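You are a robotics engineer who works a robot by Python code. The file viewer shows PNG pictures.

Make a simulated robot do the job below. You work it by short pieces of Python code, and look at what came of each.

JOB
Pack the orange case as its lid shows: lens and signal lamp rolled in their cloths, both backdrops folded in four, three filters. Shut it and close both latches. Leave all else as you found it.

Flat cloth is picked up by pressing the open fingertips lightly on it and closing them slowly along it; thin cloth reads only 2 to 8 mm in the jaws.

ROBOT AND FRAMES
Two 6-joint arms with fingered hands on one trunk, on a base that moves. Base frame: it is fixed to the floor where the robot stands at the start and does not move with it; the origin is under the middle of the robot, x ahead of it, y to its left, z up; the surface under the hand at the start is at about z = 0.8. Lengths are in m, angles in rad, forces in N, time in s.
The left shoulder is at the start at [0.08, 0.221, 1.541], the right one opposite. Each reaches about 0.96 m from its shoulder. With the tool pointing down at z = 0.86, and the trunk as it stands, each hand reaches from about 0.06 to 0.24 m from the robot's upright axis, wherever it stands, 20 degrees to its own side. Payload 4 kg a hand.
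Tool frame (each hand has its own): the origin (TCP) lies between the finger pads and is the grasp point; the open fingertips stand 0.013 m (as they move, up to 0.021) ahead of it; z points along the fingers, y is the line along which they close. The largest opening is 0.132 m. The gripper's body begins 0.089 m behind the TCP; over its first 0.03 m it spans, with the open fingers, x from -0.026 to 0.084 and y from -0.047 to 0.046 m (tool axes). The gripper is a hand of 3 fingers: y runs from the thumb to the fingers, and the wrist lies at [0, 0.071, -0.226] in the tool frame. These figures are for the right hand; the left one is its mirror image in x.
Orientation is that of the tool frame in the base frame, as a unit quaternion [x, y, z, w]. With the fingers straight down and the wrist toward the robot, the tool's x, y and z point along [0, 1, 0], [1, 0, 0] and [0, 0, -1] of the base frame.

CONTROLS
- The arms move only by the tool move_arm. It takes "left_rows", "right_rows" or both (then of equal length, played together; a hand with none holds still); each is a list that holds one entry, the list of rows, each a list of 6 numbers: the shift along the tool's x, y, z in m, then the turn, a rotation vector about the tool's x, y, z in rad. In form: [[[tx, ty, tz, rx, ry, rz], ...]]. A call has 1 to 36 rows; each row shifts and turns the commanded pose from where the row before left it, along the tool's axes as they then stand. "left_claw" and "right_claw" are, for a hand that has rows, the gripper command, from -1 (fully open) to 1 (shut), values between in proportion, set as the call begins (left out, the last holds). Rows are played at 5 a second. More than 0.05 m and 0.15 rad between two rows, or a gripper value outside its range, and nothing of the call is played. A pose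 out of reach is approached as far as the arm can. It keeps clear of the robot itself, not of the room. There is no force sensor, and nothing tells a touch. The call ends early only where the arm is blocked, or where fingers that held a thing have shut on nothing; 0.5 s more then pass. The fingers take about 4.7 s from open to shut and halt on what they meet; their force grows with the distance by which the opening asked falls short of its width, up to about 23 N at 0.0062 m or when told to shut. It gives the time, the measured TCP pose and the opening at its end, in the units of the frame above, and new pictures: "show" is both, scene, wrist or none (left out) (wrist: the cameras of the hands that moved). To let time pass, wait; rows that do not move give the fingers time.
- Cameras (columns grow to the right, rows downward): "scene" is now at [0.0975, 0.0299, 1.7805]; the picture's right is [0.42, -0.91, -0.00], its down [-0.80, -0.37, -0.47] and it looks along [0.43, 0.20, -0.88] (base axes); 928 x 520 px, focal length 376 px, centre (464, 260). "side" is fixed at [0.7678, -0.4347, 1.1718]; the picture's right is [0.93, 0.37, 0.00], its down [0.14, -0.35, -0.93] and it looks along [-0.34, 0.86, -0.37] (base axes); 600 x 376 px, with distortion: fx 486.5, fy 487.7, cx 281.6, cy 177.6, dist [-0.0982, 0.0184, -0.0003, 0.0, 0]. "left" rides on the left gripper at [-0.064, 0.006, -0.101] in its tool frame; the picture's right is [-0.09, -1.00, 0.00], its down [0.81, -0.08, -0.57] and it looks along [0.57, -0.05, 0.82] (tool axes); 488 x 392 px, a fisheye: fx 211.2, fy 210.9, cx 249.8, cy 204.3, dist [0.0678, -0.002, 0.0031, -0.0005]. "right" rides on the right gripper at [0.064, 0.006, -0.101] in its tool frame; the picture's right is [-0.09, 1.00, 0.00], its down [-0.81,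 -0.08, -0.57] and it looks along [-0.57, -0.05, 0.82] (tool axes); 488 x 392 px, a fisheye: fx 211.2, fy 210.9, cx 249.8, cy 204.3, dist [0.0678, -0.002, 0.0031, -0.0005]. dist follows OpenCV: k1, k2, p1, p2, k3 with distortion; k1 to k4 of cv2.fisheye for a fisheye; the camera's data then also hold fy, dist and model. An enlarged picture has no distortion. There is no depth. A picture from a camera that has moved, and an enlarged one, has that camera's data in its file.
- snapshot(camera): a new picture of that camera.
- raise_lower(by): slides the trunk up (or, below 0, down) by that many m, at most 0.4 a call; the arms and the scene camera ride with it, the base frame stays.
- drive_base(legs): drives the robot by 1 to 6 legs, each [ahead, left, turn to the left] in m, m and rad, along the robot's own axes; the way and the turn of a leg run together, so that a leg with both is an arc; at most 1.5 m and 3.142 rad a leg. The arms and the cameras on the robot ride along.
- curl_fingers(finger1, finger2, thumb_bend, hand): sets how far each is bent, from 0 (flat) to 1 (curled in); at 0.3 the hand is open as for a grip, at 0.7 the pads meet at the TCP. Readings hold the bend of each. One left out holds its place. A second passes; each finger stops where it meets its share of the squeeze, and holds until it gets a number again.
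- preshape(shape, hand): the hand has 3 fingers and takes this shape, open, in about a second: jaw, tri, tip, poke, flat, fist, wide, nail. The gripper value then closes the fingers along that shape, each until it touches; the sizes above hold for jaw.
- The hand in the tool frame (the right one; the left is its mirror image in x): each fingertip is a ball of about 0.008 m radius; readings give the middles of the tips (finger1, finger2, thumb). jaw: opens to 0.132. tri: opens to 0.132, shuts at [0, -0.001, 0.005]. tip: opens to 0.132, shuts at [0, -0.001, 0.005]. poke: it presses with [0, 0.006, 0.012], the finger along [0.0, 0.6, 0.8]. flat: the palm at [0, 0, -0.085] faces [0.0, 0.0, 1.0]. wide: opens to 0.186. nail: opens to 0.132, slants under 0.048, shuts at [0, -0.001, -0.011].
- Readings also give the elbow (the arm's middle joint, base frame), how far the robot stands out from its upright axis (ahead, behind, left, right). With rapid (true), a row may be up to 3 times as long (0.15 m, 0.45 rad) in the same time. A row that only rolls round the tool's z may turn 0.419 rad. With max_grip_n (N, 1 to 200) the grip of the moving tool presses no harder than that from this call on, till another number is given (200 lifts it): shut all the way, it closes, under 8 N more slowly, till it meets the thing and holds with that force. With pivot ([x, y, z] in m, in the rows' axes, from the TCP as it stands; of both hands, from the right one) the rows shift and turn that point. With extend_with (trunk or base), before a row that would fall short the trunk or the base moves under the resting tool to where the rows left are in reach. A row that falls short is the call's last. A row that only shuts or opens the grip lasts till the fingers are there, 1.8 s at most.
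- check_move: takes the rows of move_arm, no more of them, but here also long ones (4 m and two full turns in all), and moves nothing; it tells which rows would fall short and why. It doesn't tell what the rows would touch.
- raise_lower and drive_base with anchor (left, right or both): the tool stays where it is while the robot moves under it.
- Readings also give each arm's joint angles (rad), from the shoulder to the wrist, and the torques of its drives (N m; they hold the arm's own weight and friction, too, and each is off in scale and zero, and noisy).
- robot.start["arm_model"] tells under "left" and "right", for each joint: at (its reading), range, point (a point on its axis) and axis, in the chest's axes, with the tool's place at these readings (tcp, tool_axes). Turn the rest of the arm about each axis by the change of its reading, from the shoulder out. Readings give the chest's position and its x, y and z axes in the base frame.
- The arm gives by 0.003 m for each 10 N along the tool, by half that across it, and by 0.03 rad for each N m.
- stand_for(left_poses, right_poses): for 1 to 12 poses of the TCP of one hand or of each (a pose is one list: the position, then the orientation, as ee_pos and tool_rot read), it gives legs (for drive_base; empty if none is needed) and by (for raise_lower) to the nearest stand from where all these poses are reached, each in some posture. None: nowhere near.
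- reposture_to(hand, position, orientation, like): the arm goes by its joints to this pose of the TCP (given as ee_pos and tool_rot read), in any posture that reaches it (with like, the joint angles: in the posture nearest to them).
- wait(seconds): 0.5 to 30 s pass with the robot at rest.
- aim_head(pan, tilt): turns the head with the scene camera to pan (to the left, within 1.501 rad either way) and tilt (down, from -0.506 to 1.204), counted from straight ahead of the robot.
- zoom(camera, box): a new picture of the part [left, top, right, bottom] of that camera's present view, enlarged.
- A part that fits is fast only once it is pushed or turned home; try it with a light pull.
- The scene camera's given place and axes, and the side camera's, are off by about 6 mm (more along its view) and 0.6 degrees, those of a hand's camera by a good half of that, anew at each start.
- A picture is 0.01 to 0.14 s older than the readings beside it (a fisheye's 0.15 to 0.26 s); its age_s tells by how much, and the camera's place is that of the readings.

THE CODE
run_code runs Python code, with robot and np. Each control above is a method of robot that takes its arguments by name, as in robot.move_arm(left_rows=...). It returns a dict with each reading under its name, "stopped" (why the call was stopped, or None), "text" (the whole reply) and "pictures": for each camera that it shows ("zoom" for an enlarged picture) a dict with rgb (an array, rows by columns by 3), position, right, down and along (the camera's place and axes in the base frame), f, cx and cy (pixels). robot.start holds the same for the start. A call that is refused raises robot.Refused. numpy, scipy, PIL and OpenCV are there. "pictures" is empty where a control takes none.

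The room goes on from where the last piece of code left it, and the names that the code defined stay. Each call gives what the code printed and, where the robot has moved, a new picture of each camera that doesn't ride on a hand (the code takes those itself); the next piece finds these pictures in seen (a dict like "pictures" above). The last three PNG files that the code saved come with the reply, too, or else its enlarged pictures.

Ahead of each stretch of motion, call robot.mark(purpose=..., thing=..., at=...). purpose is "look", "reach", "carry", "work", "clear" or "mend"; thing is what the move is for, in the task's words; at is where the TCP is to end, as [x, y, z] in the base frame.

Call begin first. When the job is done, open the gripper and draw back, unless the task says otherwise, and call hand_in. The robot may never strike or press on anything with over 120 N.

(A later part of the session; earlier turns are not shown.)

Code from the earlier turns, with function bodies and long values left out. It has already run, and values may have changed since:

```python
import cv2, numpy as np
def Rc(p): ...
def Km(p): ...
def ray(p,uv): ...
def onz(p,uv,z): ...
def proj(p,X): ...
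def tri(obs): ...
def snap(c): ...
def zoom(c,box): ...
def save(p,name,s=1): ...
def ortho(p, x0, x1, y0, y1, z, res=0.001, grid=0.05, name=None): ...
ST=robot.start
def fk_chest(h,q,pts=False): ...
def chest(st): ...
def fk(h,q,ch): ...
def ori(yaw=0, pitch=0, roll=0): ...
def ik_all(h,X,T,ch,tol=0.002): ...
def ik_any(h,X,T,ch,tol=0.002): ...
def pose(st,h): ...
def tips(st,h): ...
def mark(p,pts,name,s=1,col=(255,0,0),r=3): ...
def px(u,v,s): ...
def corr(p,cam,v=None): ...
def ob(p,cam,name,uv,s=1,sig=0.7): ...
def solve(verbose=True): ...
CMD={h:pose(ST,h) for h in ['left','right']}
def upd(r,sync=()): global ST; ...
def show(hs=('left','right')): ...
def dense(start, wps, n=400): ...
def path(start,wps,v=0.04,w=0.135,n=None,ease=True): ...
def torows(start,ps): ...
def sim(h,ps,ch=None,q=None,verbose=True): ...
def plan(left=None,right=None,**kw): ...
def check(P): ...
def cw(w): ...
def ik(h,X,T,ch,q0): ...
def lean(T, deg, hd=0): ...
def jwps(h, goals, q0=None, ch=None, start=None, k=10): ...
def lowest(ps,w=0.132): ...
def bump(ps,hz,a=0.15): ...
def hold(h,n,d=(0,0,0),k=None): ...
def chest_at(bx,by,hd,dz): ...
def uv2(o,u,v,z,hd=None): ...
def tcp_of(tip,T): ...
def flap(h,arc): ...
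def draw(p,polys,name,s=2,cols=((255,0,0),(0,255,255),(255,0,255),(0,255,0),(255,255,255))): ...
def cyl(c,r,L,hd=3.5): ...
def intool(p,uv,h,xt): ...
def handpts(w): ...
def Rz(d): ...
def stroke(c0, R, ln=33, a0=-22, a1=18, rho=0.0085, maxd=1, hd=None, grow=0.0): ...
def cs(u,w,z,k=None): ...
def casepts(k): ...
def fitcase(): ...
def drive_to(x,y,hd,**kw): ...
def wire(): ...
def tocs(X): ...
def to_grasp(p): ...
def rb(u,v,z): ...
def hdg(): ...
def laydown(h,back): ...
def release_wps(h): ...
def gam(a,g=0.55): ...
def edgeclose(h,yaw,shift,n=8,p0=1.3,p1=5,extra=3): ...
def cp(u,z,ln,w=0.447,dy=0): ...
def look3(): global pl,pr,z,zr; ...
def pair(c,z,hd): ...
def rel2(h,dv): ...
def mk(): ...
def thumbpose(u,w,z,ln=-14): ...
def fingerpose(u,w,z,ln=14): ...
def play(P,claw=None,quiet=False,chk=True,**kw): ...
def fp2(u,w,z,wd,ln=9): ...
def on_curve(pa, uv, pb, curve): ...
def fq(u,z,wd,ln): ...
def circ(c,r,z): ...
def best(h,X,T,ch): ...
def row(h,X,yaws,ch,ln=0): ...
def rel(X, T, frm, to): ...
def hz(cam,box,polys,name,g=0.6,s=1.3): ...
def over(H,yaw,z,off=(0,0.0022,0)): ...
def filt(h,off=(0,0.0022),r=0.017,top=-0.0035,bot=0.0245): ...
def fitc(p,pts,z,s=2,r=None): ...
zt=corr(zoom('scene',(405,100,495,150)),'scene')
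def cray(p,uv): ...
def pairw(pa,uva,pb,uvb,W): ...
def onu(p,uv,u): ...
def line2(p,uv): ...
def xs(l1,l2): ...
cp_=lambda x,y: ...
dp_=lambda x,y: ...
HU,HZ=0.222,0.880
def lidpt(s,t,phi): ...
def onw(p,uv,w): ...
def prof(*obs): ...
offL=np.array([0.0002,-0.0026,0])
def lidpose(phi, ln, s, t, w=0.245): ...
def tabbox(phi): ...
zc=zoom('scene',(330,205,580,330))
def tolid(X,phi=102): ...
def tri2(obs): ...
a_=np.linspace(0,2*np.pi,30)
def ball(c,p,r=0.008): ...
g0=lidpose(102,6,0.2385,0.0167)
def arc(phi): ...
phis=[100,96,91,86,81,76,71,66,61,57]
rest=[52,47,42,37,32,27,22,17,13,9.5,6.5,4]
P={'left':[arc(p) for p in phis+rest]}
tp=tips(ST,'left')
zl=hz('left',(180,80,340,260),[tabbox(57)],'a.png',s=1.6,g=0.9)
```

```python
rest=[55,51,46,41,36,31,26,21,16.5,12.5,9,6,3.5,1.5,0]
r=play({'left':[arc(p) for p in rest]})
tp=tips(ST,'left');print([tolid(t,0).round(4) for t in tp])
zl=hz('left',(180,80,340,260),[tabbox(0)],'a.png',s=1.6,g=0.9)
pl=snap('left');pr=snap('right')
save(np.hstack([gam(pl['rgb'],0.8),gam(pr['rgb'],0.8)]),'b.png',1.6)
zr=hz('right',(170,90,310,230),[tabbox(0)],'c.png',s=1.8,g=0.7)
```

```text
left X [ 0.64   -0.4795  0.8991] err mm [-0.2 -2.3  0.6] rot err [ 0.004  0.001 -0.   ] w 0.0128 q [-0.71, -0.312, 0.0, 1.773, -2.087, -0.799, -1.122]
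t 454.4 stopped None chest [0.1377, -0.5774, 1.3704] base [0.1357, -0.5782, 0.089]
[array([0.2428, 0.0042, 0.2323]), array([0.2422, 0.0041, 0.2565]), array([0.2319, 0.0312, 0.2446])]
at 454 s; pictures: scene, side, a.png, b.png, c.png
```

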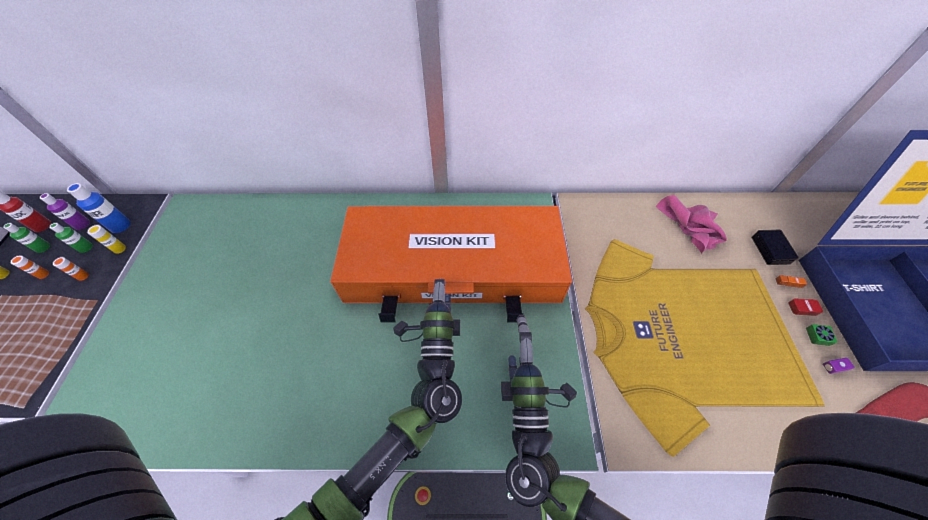

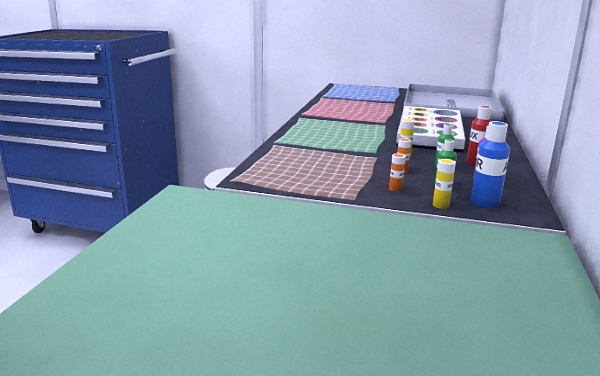

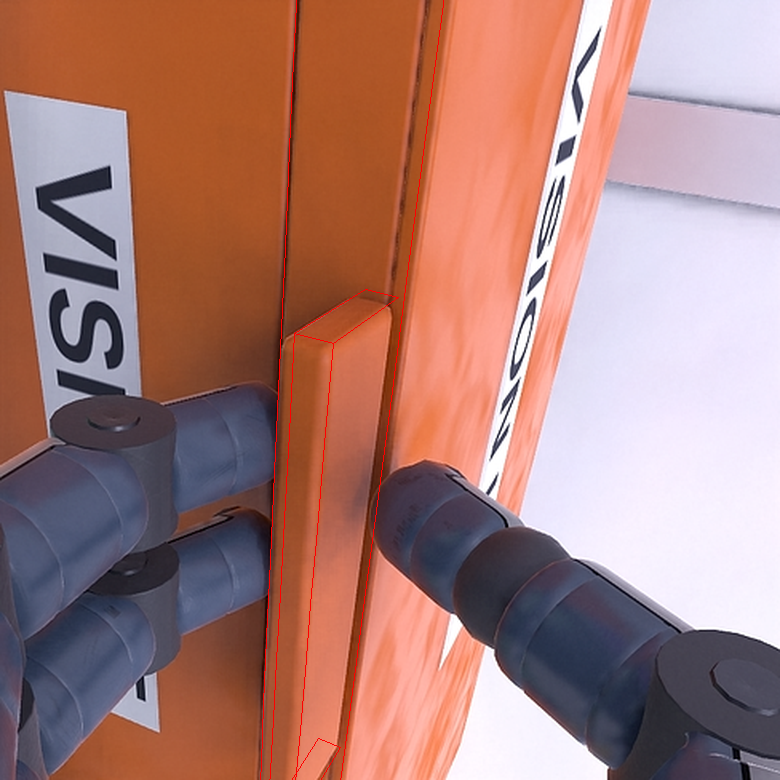

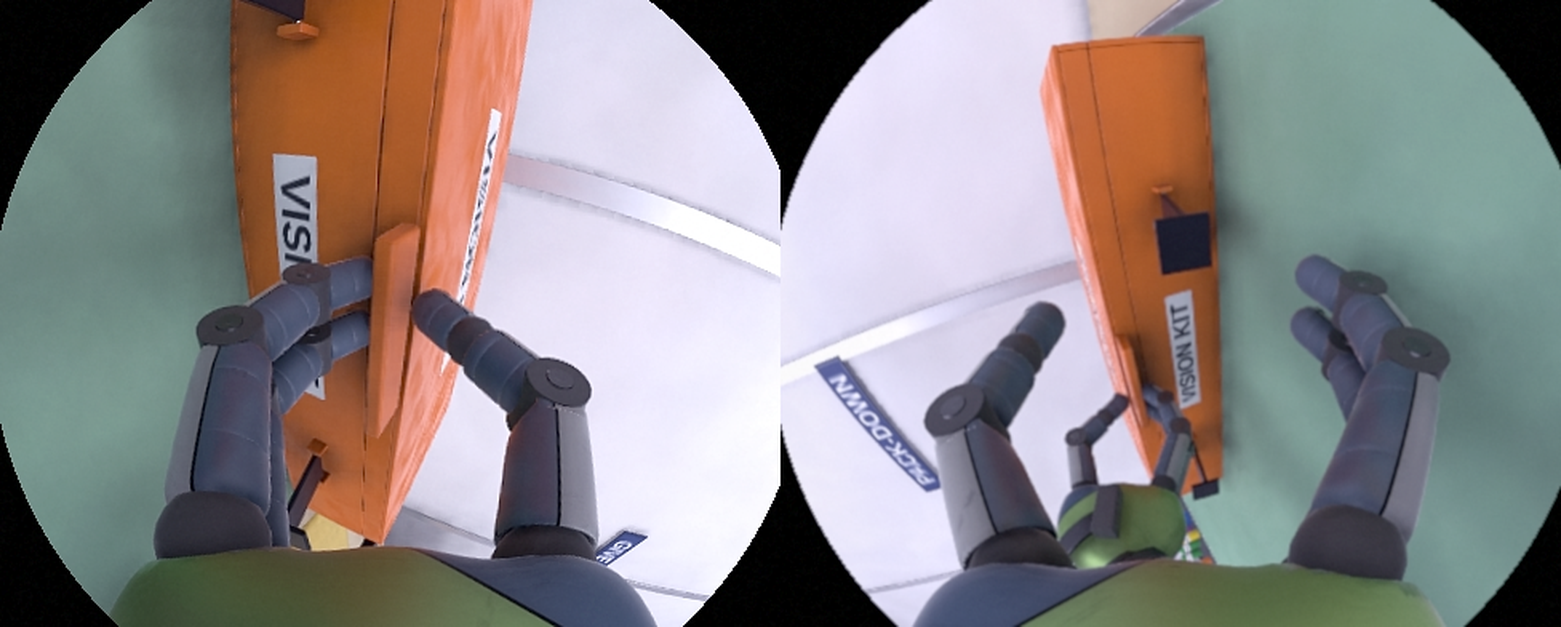

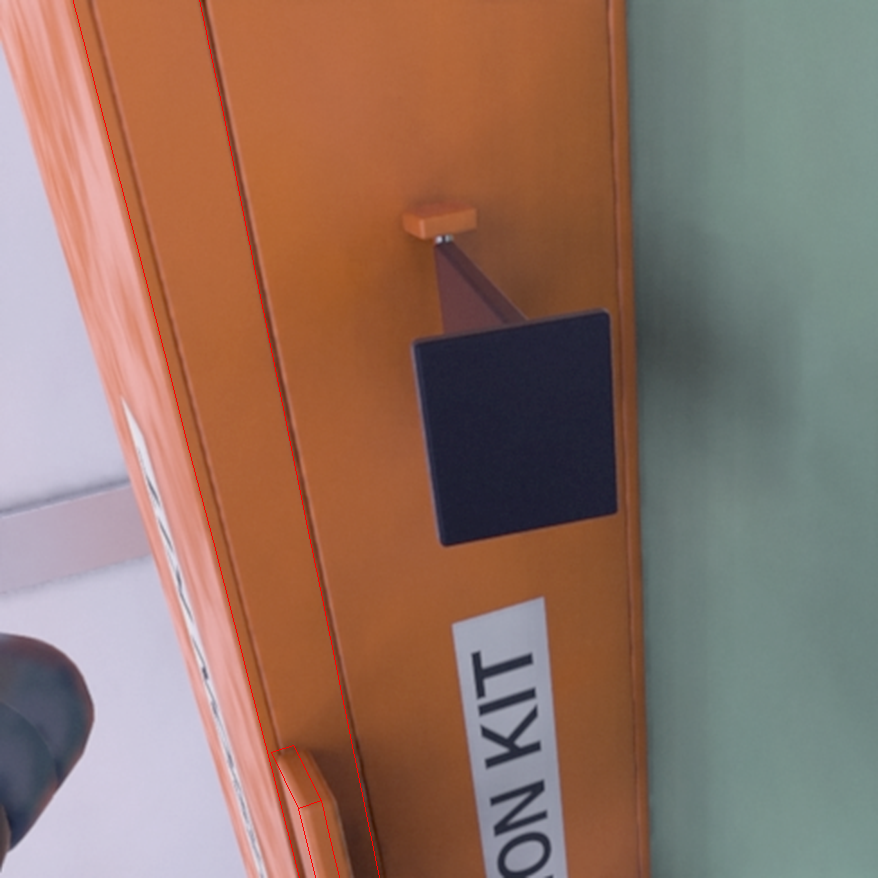

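```python
zcc=corr(zc,'scene')
for n,(a,b) in dict(pinR=((444,239),(1059,553)),TtopL=((442,547),(987,653)),TbotL=((618,513),(984,697))).items():
    X,e=tri2([(zr,px(*a,1.8)),(zcc,px(*b,1.5))]);print(n,tocs(X).round(4),e)
for n,uv in dict(TtopR=(415,341),TbotR=(610,311)).items(): print(n,onu(zr,px(*uv,1.8),-0.0676 if n=='TtopR' else -0.0728).round(4))
print('lid top edge',onu(zr,px(155,300,1.8),-0.0013).round(4),'seam',onu(zr,px(265,300,1.8),-0.0013).round(4),'foot',onu(zr,px(633,300,1.8),-0.0013).round(4))
print(ST['right_fingertips'],[tocs(t).round(4) for t in tips(ST,'right')])
zl2=hz('left',(165,265,215,345),[tabbox(0)],'a.png',s=1.6,g=0.7)
zl3=hz('left',(130,0,230,50),[tabbox(0)],'b.png',s=1.6,g=0.7)
```

```text
pinR [-0.0067  0.4215  0.8436] [0.0005, 0.0005]
TtopL [-0.0648  0.3864  0.8707] [0.0001, 0.0001]
TbotL [-0.07    0.387   0.8406] [0.0005, 0.0005]
TtopR [-0.0676  0.4218  0.8716]
TbotR [-0.0728  0.4215  0.8417]
lid top edge [-0.0013  0.4191  0.8997] seam [-0.0013  0.4152  0.8794] foot [-0.0013  0.3996  0.7992]
[[0.0127, 0.0537, 0.0046], [-0.0126, 0.0528, 0.005], [-0.0006, -0.0542, 0.0038]] [array([-0.153 ,  0.4184,  0.841 ]), array([-0.1522,  0.3931,  0.8416]), array([-0.1099,  0.4053,  0.9399])]
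at 454 s; pictures: a.png, b.png
```

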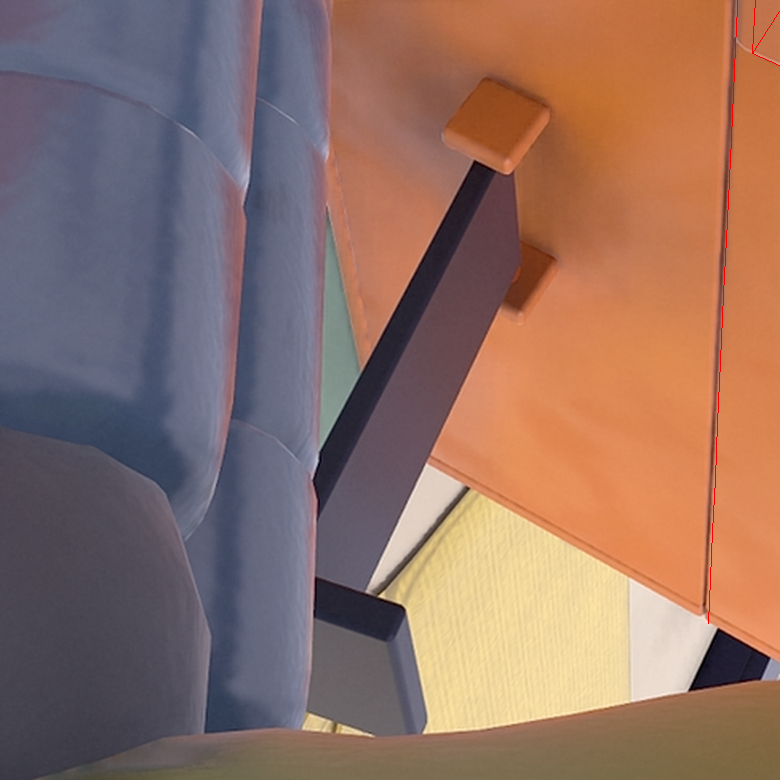

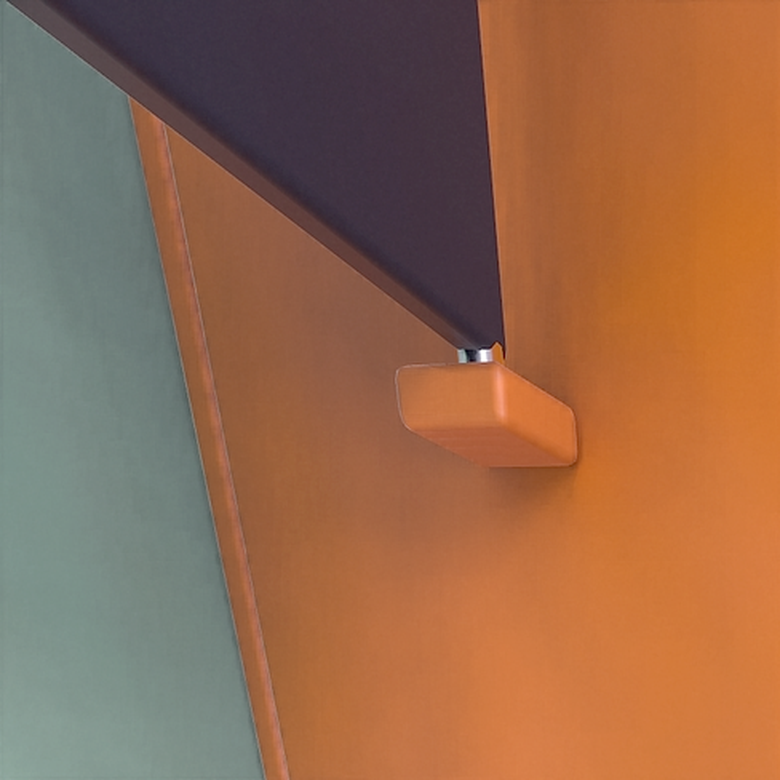

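```python
PU,PZ=-0.0065,0.8436
offR=pose(ST,'right')[0]-CMD['right'][0];offR[2]=0
def ftip(h,u,z_,w,ln=66,off=None):
    X,T=cp(u,z_,ln,w=w);return (X-T@np.array([0,0.0532,0.0048])-(offR if h=='right' else offL),T)
def flap(th,r=0.044,n=0.0095):
    a=np.radians(th);return (PU-r*np.cos(a)-n*np.sin(a),PZ+r*np.sin(a)-n*np.cos(a))
def latchrows(h,w,start):
    A=path(start,[ftip(h,-0.10,0.829,w),ftip(h,-0.062,0.8275,w),ftip(h,-0.0525,0.831,w)],v=0.025)
    return A+[ftip(h,*flap(th),w) for th in (8,19,30,41,52,62,71,78,83)]
R=latchrows('right',0.404,CMD['right'])
P={'right':R,'left':hold('left',len(R),(0,0,-0.0055),k=4)}
check(P)
robot.mark(purpose='work',thing='right latch',at=[float(v) for v in R[-1][0]])
tq0=np.array(ST['right_joint torques']) if 'right_joint torques' in ST else None
r=play(P)
print([tocs(t).round(4) for t in tips(ST,'right')],flap(83),[tolid(t,0).round(4) for t in tips(ST,'left')])
zr=hz('right',(200,100,360,260),[tabbox(0)],'a.png',s=1.8,g=0.7)
zl2=hz('left',(170,250,250,350),[tabbox(0)],'b.png',s=1.6,g=0.7)
print([k for k in ST if 'torq' in k])
```

```text
right 15 rows; max err 0.0000 at 14 
 qmin [-0.91 -0.58  0.    1.78 -2.24 -1.04 -1.09] qmax [-0.51 -0.36  0.    1.92 -2.06 -0.58 -0.92] 
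 qend [-0.51 -0.36  0.    1.92 -2.12 -0.58 -1.09] lowest elbow [ 0.15 -0.85  1.01]
left 15 rows; max err 0.0000 at 3 
 qmin [-0.69 -0.31  0.    1.75 -2.11 -0.79 -1.09] qmax [-0.69 -0.31  0.    1.76 -2.1  -0.79 -1.08] 
 qend [-0.69 -0.31  0.    1.75 -2.11 -0.79 -1.08] lowest elbow [ 0.13 -0.31  1.  ]
every row is in reach
left fingertips at the last pose, as now bent (base frame): [[0.638, -0.468, 0.878], [0.64, -0.492, 0.878], [0.65, -0.479, 0.905]]
right fingertips at the last pose, as now bent (base frame): [[0.654, -0.65, 0.885], [0.651, -0.626, 0.885], [0.695, -0.635, 0.984]]
right X [ 0.6694 -0.6368  0.9355] err mm [ 0.3 -2.3 -1.2] rot err [-0.001 -0.001 -0.   ] w 0.0896 q [-0.503, -0.374, 0.0, 1.925, -2.133, -0.583, -1.079]
left X [ 0.6401 -0.4794  0.8941] err mm [-0.1 -2.2  1.1] rot err [ 0.004  0.001 -0.   ] w 0.0128 q [-0.71, -0.309, 0.0, 1.754, -2.1, -0.808, -1.105]
t 458.7 stopped None chest [0.1375, -0.5772, 1.3704] base [0.1357, -0.5782, 0.089]
[array([-0.0207,  0.4157,  0.8833]), array([-0.0208,  0.3922,  0.8841]), array([0.0219, 0.4032, 0.9835])] (np.float64(-0.021291439550419046), np.float64(0.8861142719098692)) [array([ 0.2424, -0.001 ,  0.2337]), array([ 0.2421, -0.0009,  0.2564]), array([0.2318, 0.0262, 0.2445])]
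['left_joint torques', 'right_joint torques']
at 459 s; pictures: scene, side, a.png, b.png
```

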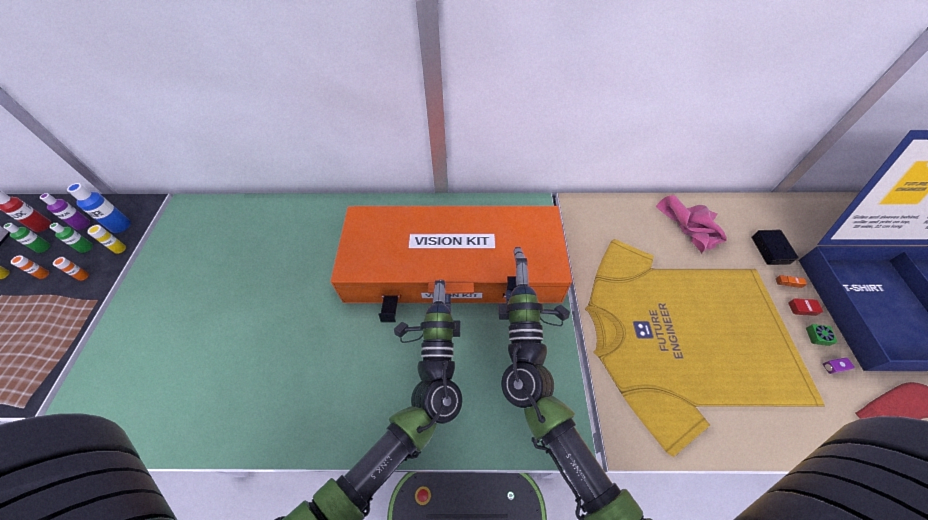

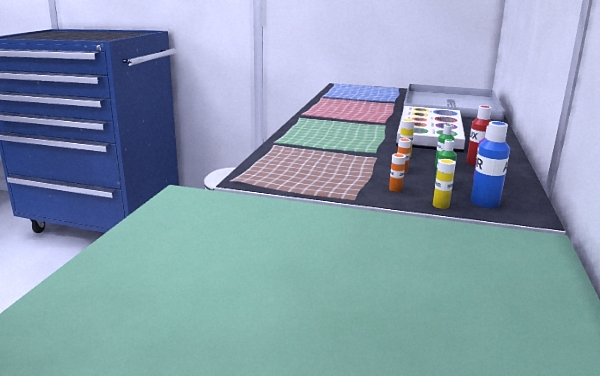

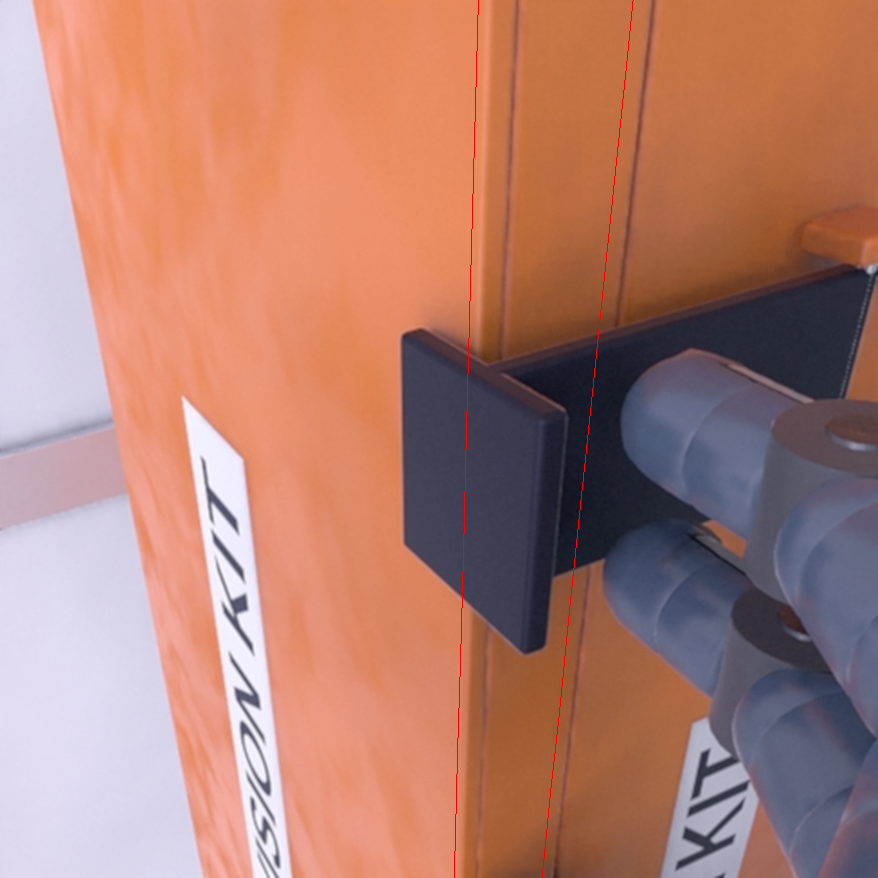

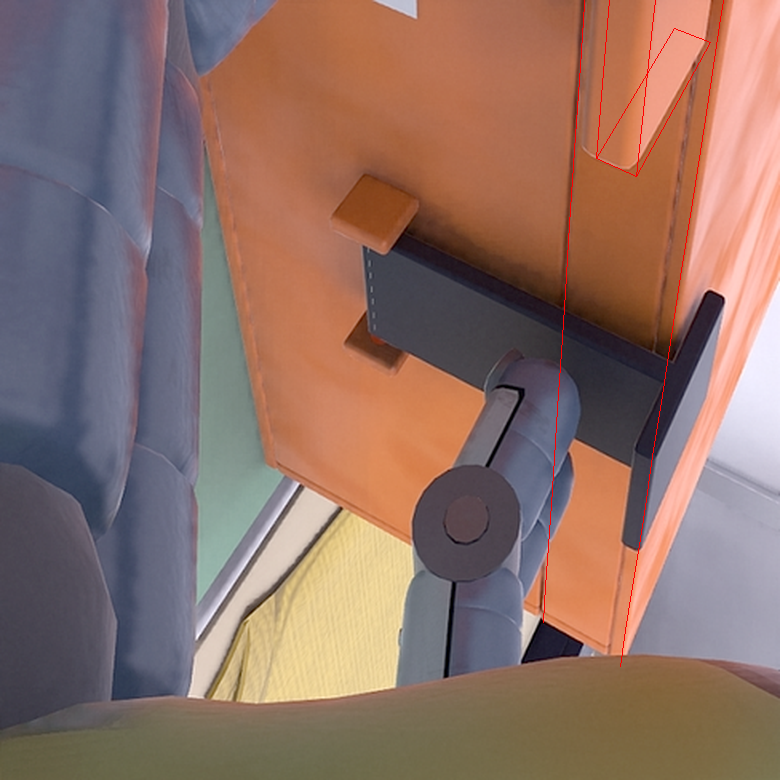

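```python
for n,uv in dict(flapout0=(398,250),flapout1=(660,383),flapin0=(407,234),flapin1=(671,361),hooktop=(725,297),hookbot=(708,291),liptop=(655,458),lipbot=(637,450),pinblock=(385,250)).items():
    print(n,onw(zl2,px(*uv,1.6),0.387).round(4))
for n,uv in dict(hooktop=(403,337),hookbot=(422,329),liptop=(543,419),lipbot=(567,412),flapout1=(508,370),flapout0=(862,270)).items():
    print('R',n,onw(zr,px(*uv,1.8),0.421).round(4))
print(onu(zl2,px(683,300,1.6),-0.0013),onu(zl2,px(566,290,1.6),-0.0013))
```

```text
flapout0 [-0.0087  0.387   0.8505]
flapout1 [-0.0093  0.387   0.902 ]
flapin0 [-0.0054  0.387   0.8501]
flapin1 [-0.0051  0.387   0.9021]
hooktop [0.0096 0.387  0.9059]
hookbot [0.0093 0.387  0.9028]
liptop [-0.0204  0.387   0.9063]
lipbot [-0.0206  0.387   0.9032]
pinblock [-0.0098  0.387   0.8484]
R hooktop [0.0067 0.421  0.9055]
R hookbot [0.0076 0.421  0.9021]
R liptop [-0.0225  0.421   0.905 ]
R lipbot [-0.0226  0.421   0.9019]
R flapout1 [-0.0097  0.421   0.9006]
R flapout0 [-0.0099  0.421   0.8439]
[-0.0013  0.375   0.9015] [-0.0013  0.3881  0.8802]
at 459 s; pictures: none, as the robot has not moved
```

```python
Uv=cs(1,0,0)-cs(0,0,0)
robot.mark(purpose='work',thing='right latch',at=[float(v) for v in CMD['right'][0]+Uv*0.005])
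r=play({'right':hold('right',3,Uv*0.005+[0,0,0.002],k=2)})
print([tocs(t).round(4) for t in tips(ST,'right')])
zl4=hz('left',(170,250,250,350),[tabbox(0)],'b.png',s=1.6,g=0.7)
Xl,Tl=CMD['left'];Xr,Tr=CMD['right']
Lw=[(Xl-Uv*0.012+[0,0,0.003],Tl),(Xl-Uv*0.05+[0,0.004,0.0],Tl),ftip('left',-0.11,0.84,0.19),ftip('left',-0.112,0.831,0.14),ftip('left',-0.097,0.829,0.1237)]
Rw=[(Xr-Uv*0.04,Tr),(cs(-0.10,0.45,0.99),lean(ori(184.88),55,4.88))]
P=plan(left=Lw,right=Rw,v=0.022);check(P)
print(np.array([tocs(x+t@[0,0.0532,0.0048]) for x,t in P['left']]).round(3))
```

```text
right X [ 0.6738 -0.6367  0.9372] err mm [-0.3 -2.6 -1.5] rot err [ 0.    -0.001 -0.002] w 0.0896 q [-0.492, -0.365, 0.0, 1.923, -2.129, -0.571, -1.082]
t 459.3 stopped None chest [0.1375, -0.5771, 1.3704] base [0.1357, -0.5782, 0.089]
[array([-0.0164,  0.4158,  0.885 ]), array([-0.0164,  0.3923,  0.8858]), array([0.0263, 0.4036, 0.9852])]
left 10 rows; max err 0.0000 at 3 
 qmin [-0.82 -0.6   0.    1.77 -2.64 -0.93 -1.13] qmax [-0.3  -0.33  0.    1.89 -2.06 -0.63 -0.5 ] 
 qend [-0.3  -0.58  0.    1.87 -2.64 -0.63 -0.5 ] lowest elbow [ 0.13 -0.3   1.  ]
right 10 rows; max err 0.0000 at 4 
 qmin [-0.62 -0.66  0.    1.93 -2.11 -0.66 -1.71] qmax [-0.5  -0.37  0.    2.37 -1.49 -0.51 -1.11] 
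 qend [-0.5  -0.66  0.    2.37 -1.49 -0.51 -1.71] lowest elbow [ 0.15 -0.85  1.01]
every row is in reach
left fingertips at the last pose, as now bent (base frame): [[0.568, -0.352, 0.865], [0.57, -0.376, 0.865], [0.579, -0.364, 0.892]]
right fingertips at the last pose, as now bent (base frame): [[0.552, -0.708, 0.942], [0.55, -0.684, 0.942], [0.611, -0.69, 1.031]]
[[-0.046  0.243  0.845]
 [-0.066  0.241  0.844]
 [-0.086  0.238  0.842]
 [-0.1    0.224  0.841]
 [-0.107  0.205  0.841]
 [-0.11   0.185  0.84 ]
 [-0.112  0.165  0.836]
 [-0.112  0.145  0.832]
 [-0.105  0.127  0.83 ]
 [-0.097  0.121  0.829]]
at 459 s; pictures: scene, side, b.png
```

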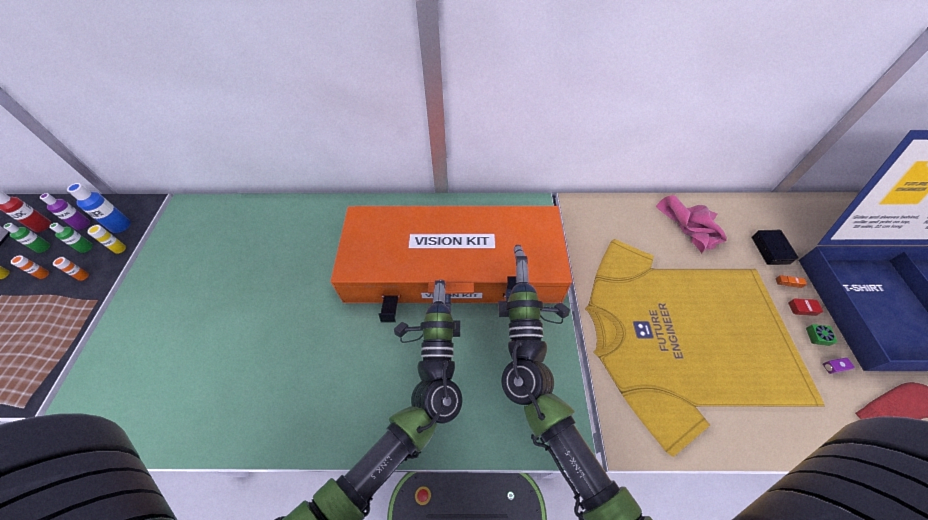

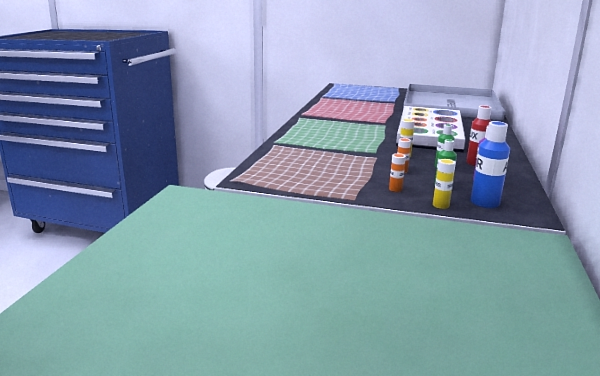

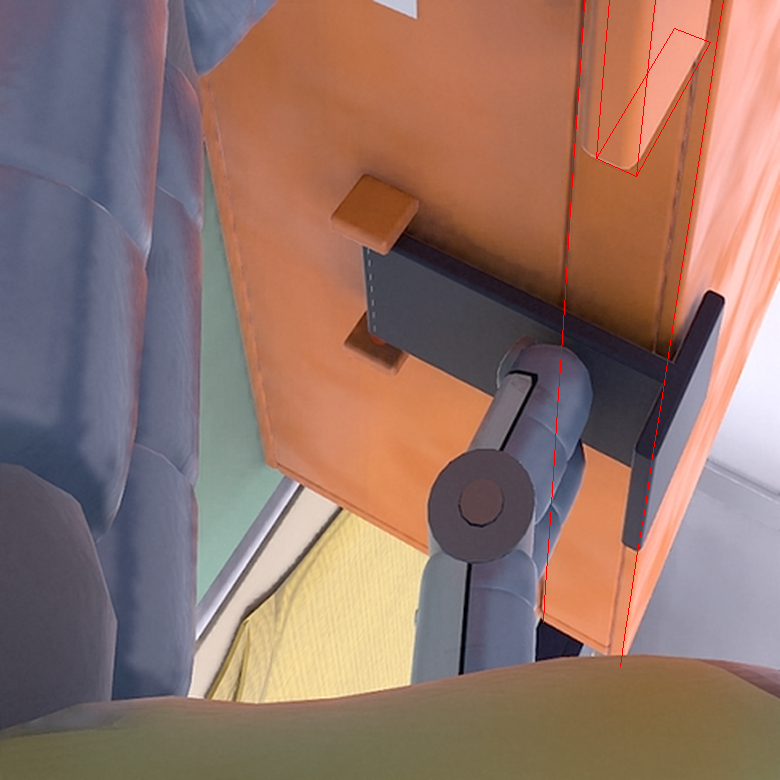

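```python
Rw=[(Xr-Uv*0.045,Tr),(cs(-0.125,0.47,0.99),lean(ori(184.88),62,4.88))]
P=plan(left=Lw,right=Rw,n=13)
robot.mark(purpose='reach',thing='left latch (right hand draws back)',at=[float(v) for v in Lw[-1][0]])
r=play(P,claw={'left':cw(0.09),'right':-1})
print([tocs(t).round(4) for t in tips(ST,'left')])
def latchwire(wc,th):
    a=np.radians(th);f=lambda r,n:(PU-r*np.cos(a)+n*np.sin(a),PZ+r*np.sin(a)+n*np.cos(a))
    out=[]
    for w in (wc-0.017,wc+0.017):
        out.append(np.array([cs(f(r,n)[0],w,f(r,n)[1]) for r,n in ((0,0),(0.0625,0),(0.0625,0.0165),(0.0625,-0.0135))]))
    for r,n in ((0.0625,0.0165),(0.0625,-0.0135)): out.append(np.array([cs(f(r,n)[0],w,f(r,n)[1]) for w in (wc-0.017,wc+0.017)]))
    return out
zl=hz('left',(130,90,310,270),[latchwire(0.1237,10)],'a.png',s=1.8,g=0.7)
zs_=hz('scene',(365,265,545,335),[latchwire(0.1237,10),latchwire(0.404,90)],'b.png',s=1.5,g=0.7)
```

```text
left X [ 0.5693 -0.3643  0.8798] err mm [-0.1 -2.8  0.2] rot err [ 0.004  0.001 -0.   ] w 0.0896 q [-0.333, -0.586, 0.0, 1.88, -2.595, -0.644, -0.55]
right X [ 0.5543 -0.7159  0.9894] err mm [ 0.3 -2.9 -0.6] rot err [0.001 0.    0.001] w 0.1312 q [-0.468, -0.787, 0.0, 2.334, -2.047, -0.522, -1.138]
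t 463.2 stopped None chest [0.1367, -0.5773, 1.3704] base [0.1357, -0.5782, 0.089]
[array([-0.0966,  0.1115,  0.8287]), array([-0.0982,  0.1361,  0.8289]), array([-0.0542,  0.1243,  0.9271])]
at 463 s; pictures: scene, side, a.png, b.png
```

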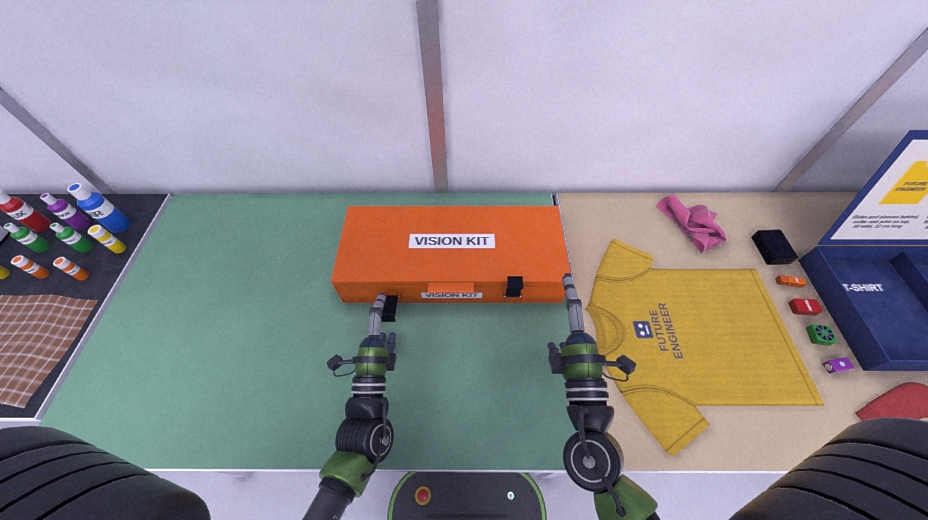

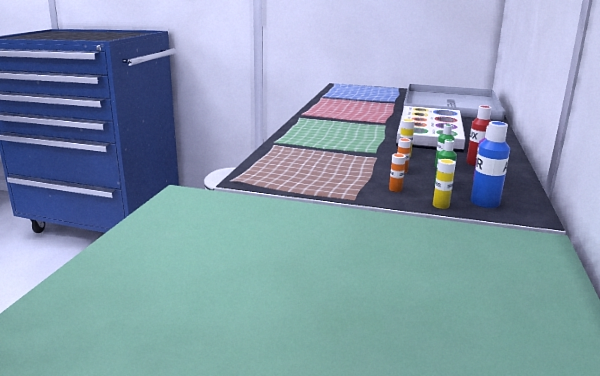

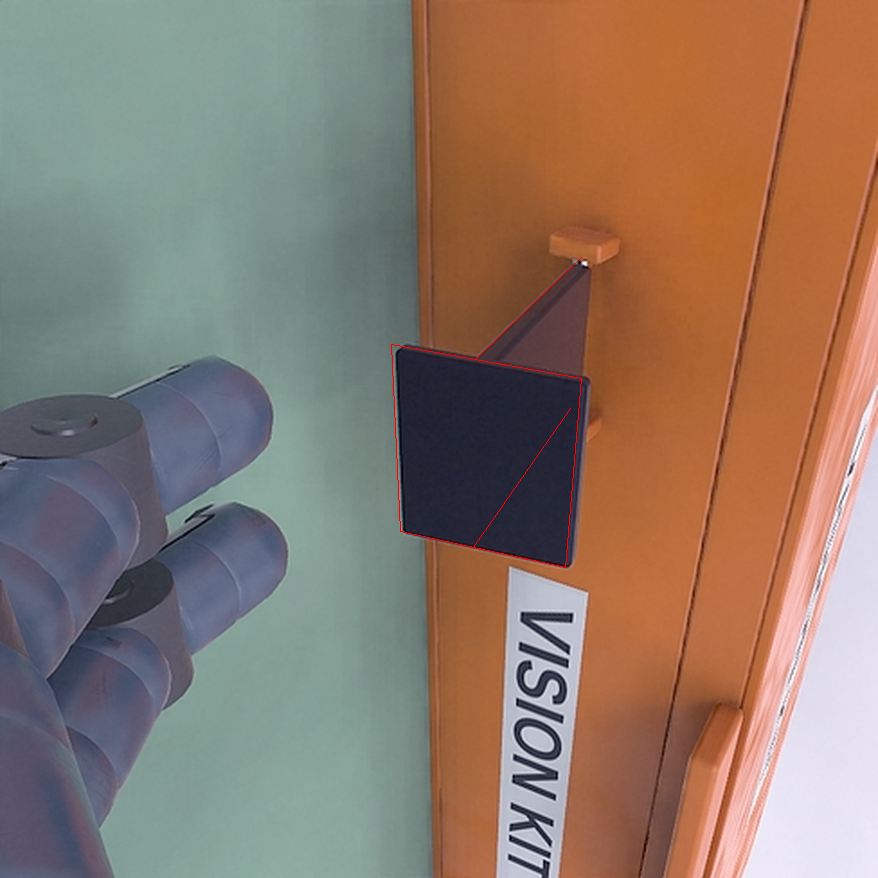

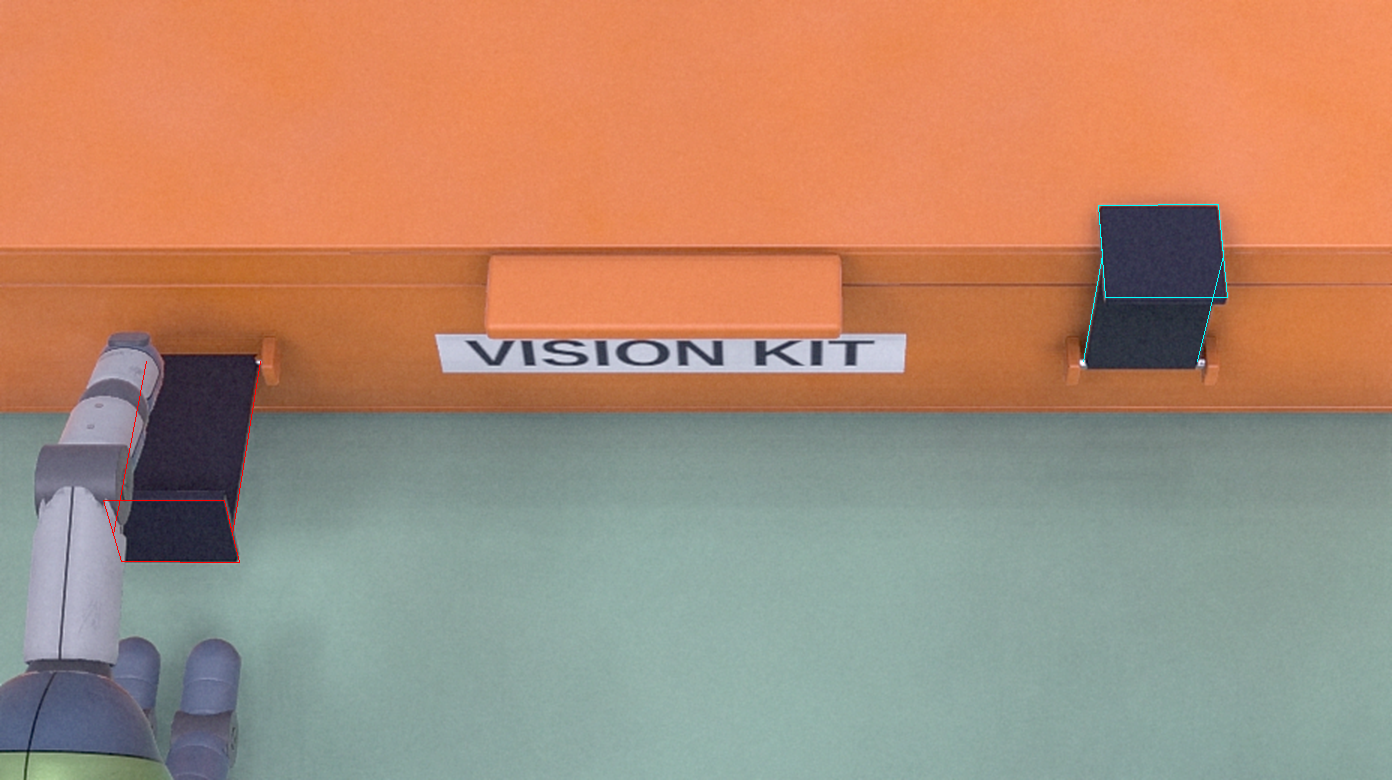

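```python
w=0.1237
A=path(CMD['left'],[ftip('left',-0.062,0.8275,w),ftip('left',-0.0525,0.831,w)],v=0.025,ease=False)
Lr=A+[ftip('left',*flap(th),w) for th in (8,19,30,41,52,62,71,79,86,90)]
P={'left':Lr};check(P)
robot.mark(purpose='work',thing='left latch',at=[float(v) for v in Lr[-1][0]])
r=play(P)
print([tocs(t).round(4) for t in tips(ST,'left')])
zl=hz('left',(130,90,310,270),[latchwire(0.1237,90)],'a.png',s=1.8,g=0.7)
```

```text
left 12 rows; max err 0.0000 at 1 
 qmin [-0.26 -0.52  0.    1.82 -2.71 -0.59 -0.56] qmax [-0.19 -0.41  0.    1.96 -2.6  -0.36 -0.43] 
 qend [-0.19 -0.41  0.    1.96 -2.6  -0.36 -0.56] lowest elbow [ 0.08 -0.34  1.01]
every row is in reach
left fingertips at the last pose, as now bent (base frame): [[0.633, -0.347, 0.888], [0.634, -0.371, 0.888], [0.676, -0.355, 0.986]]
left X [ 0.6498 -0.3574  0.9385] err mm [-0.4 -2.8  0.3] rot err [ 0.004  0.001 -0.   ] w 0.0892 q [-0.213, -0.424, 0.0, 1.969, -2.553, -0.368, -0.62]
t 466.0 stopped None chest [0.1367, -0.5773, 1.3704] base [0.1357, -0.5782, 0.089]
[array([-0.0166,  0.1117,  0.8882]), array([-0.0174,  0.1361,  0.8876]), array([0.0266, 0.1242, 0.9858])]
at 466 s; pictures: scene, side, a.png
```

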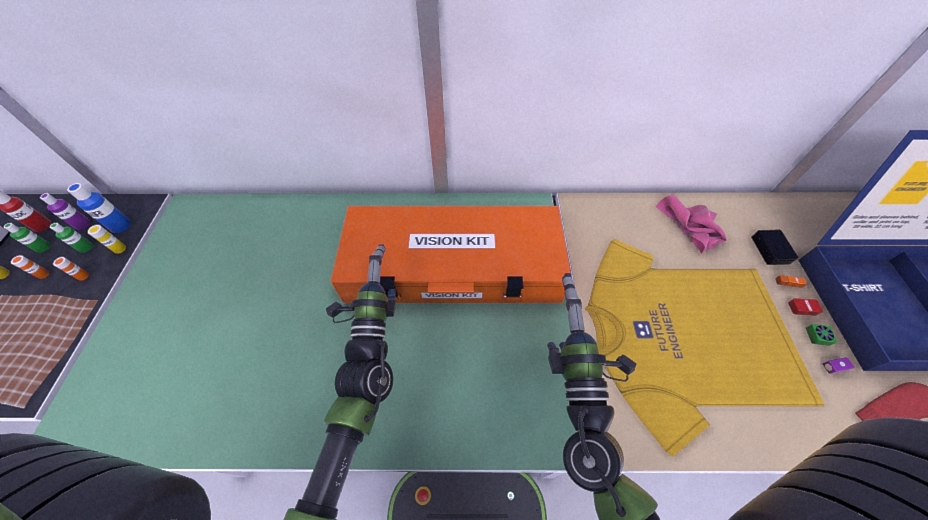

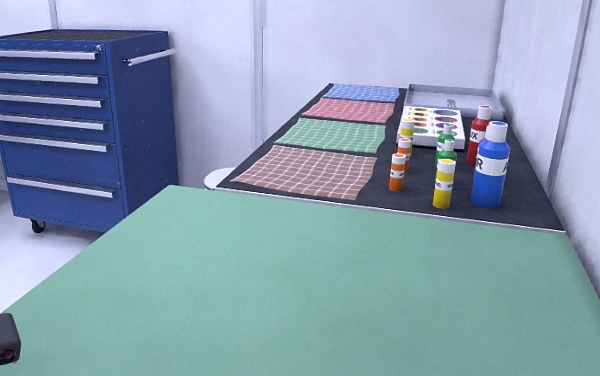

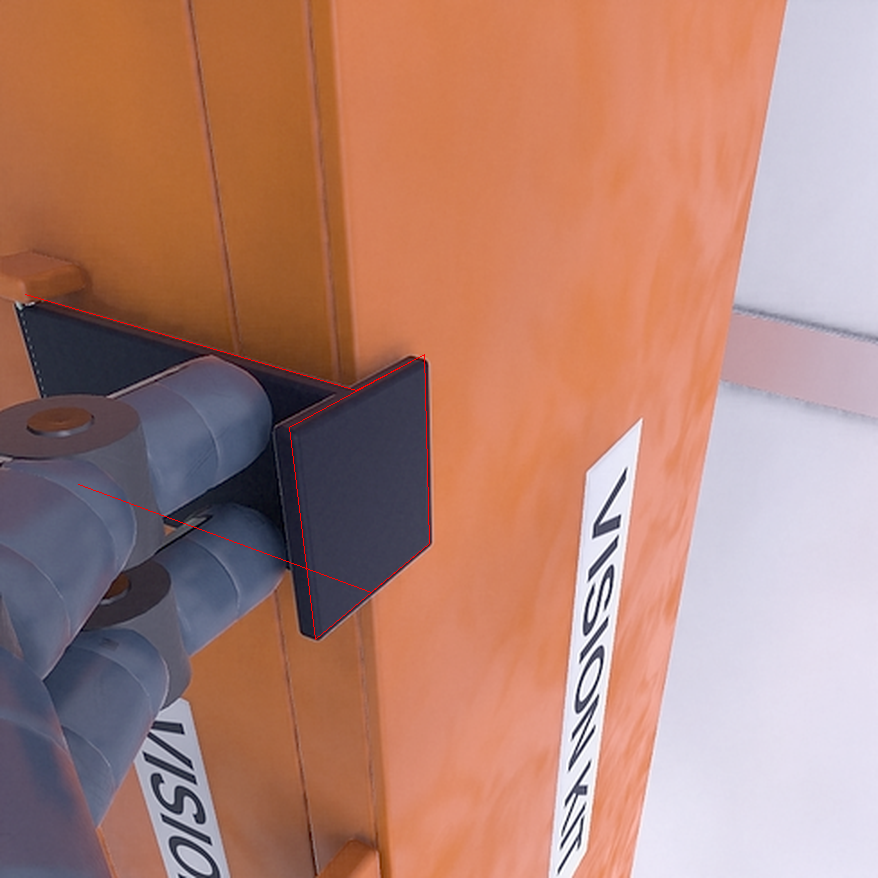

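```python
Xl,Tl=CMD['left']
end=(cs(-0.125,0.125,0.975),Tl)
P=plan(left=[(Xl-Uv*0.045-[0,0,0.002],Tl),end],n=8);check(P)
robot.mark(purpose='clear',thing='left latch',at=[float(v) for v in end[0]])
r=play(P,claw={'left':-1})
zs_=hz('scene',(325,195,585,335),[latchwire(0.1237,90),latchwire(0.404,90)],'a.png',s=1.5,g=0.8)
pl=snap('left');pr=snap('right')
save(np.hstack([gam(pl['rgb'],0.8),gam(pr['rgb'],0.8)]),'b.png',1.6)
save(robot.start['pictures']['scene'],'c.png',1.3)
```

```text
left 8 rows; max err 0.0000 at 0 
 qmin [-0.46 -0.76  0.    1.97 -2.6  -0.59 -0.91] qmax [-0.2  -0.44  0.    2.23 -2.27 -0.37 -0.57] 
 qend [-0.46 -0.76  0.    2.23 -2.27 -0.59 -0.91] lowest elbow [ 0.07 -0.34  1.02]
every row is in reach
left fingertips at the last pose, as now bent (base frame): [[0.507, -0.362, 0.925], [0.509, -0.386, 0.925], [0.55, -0.37, 1.023]]
left X [ 0.5246 -0.3713  0.9749] err mm [-0.1 -2.1 -0.1] rot err [0.004 0.003 0.002] w 0.132 q [-0.504, -0.77, 0.0, 2.239, -2.231, -0.623, -0.96]
t 468.1 stopped None chest [0.1363, -0.577, 1.3704] base [0.1357, -0.5782, 0.089]
at 468 s; pictures: scene, side, a.png, b.png, c.png
```

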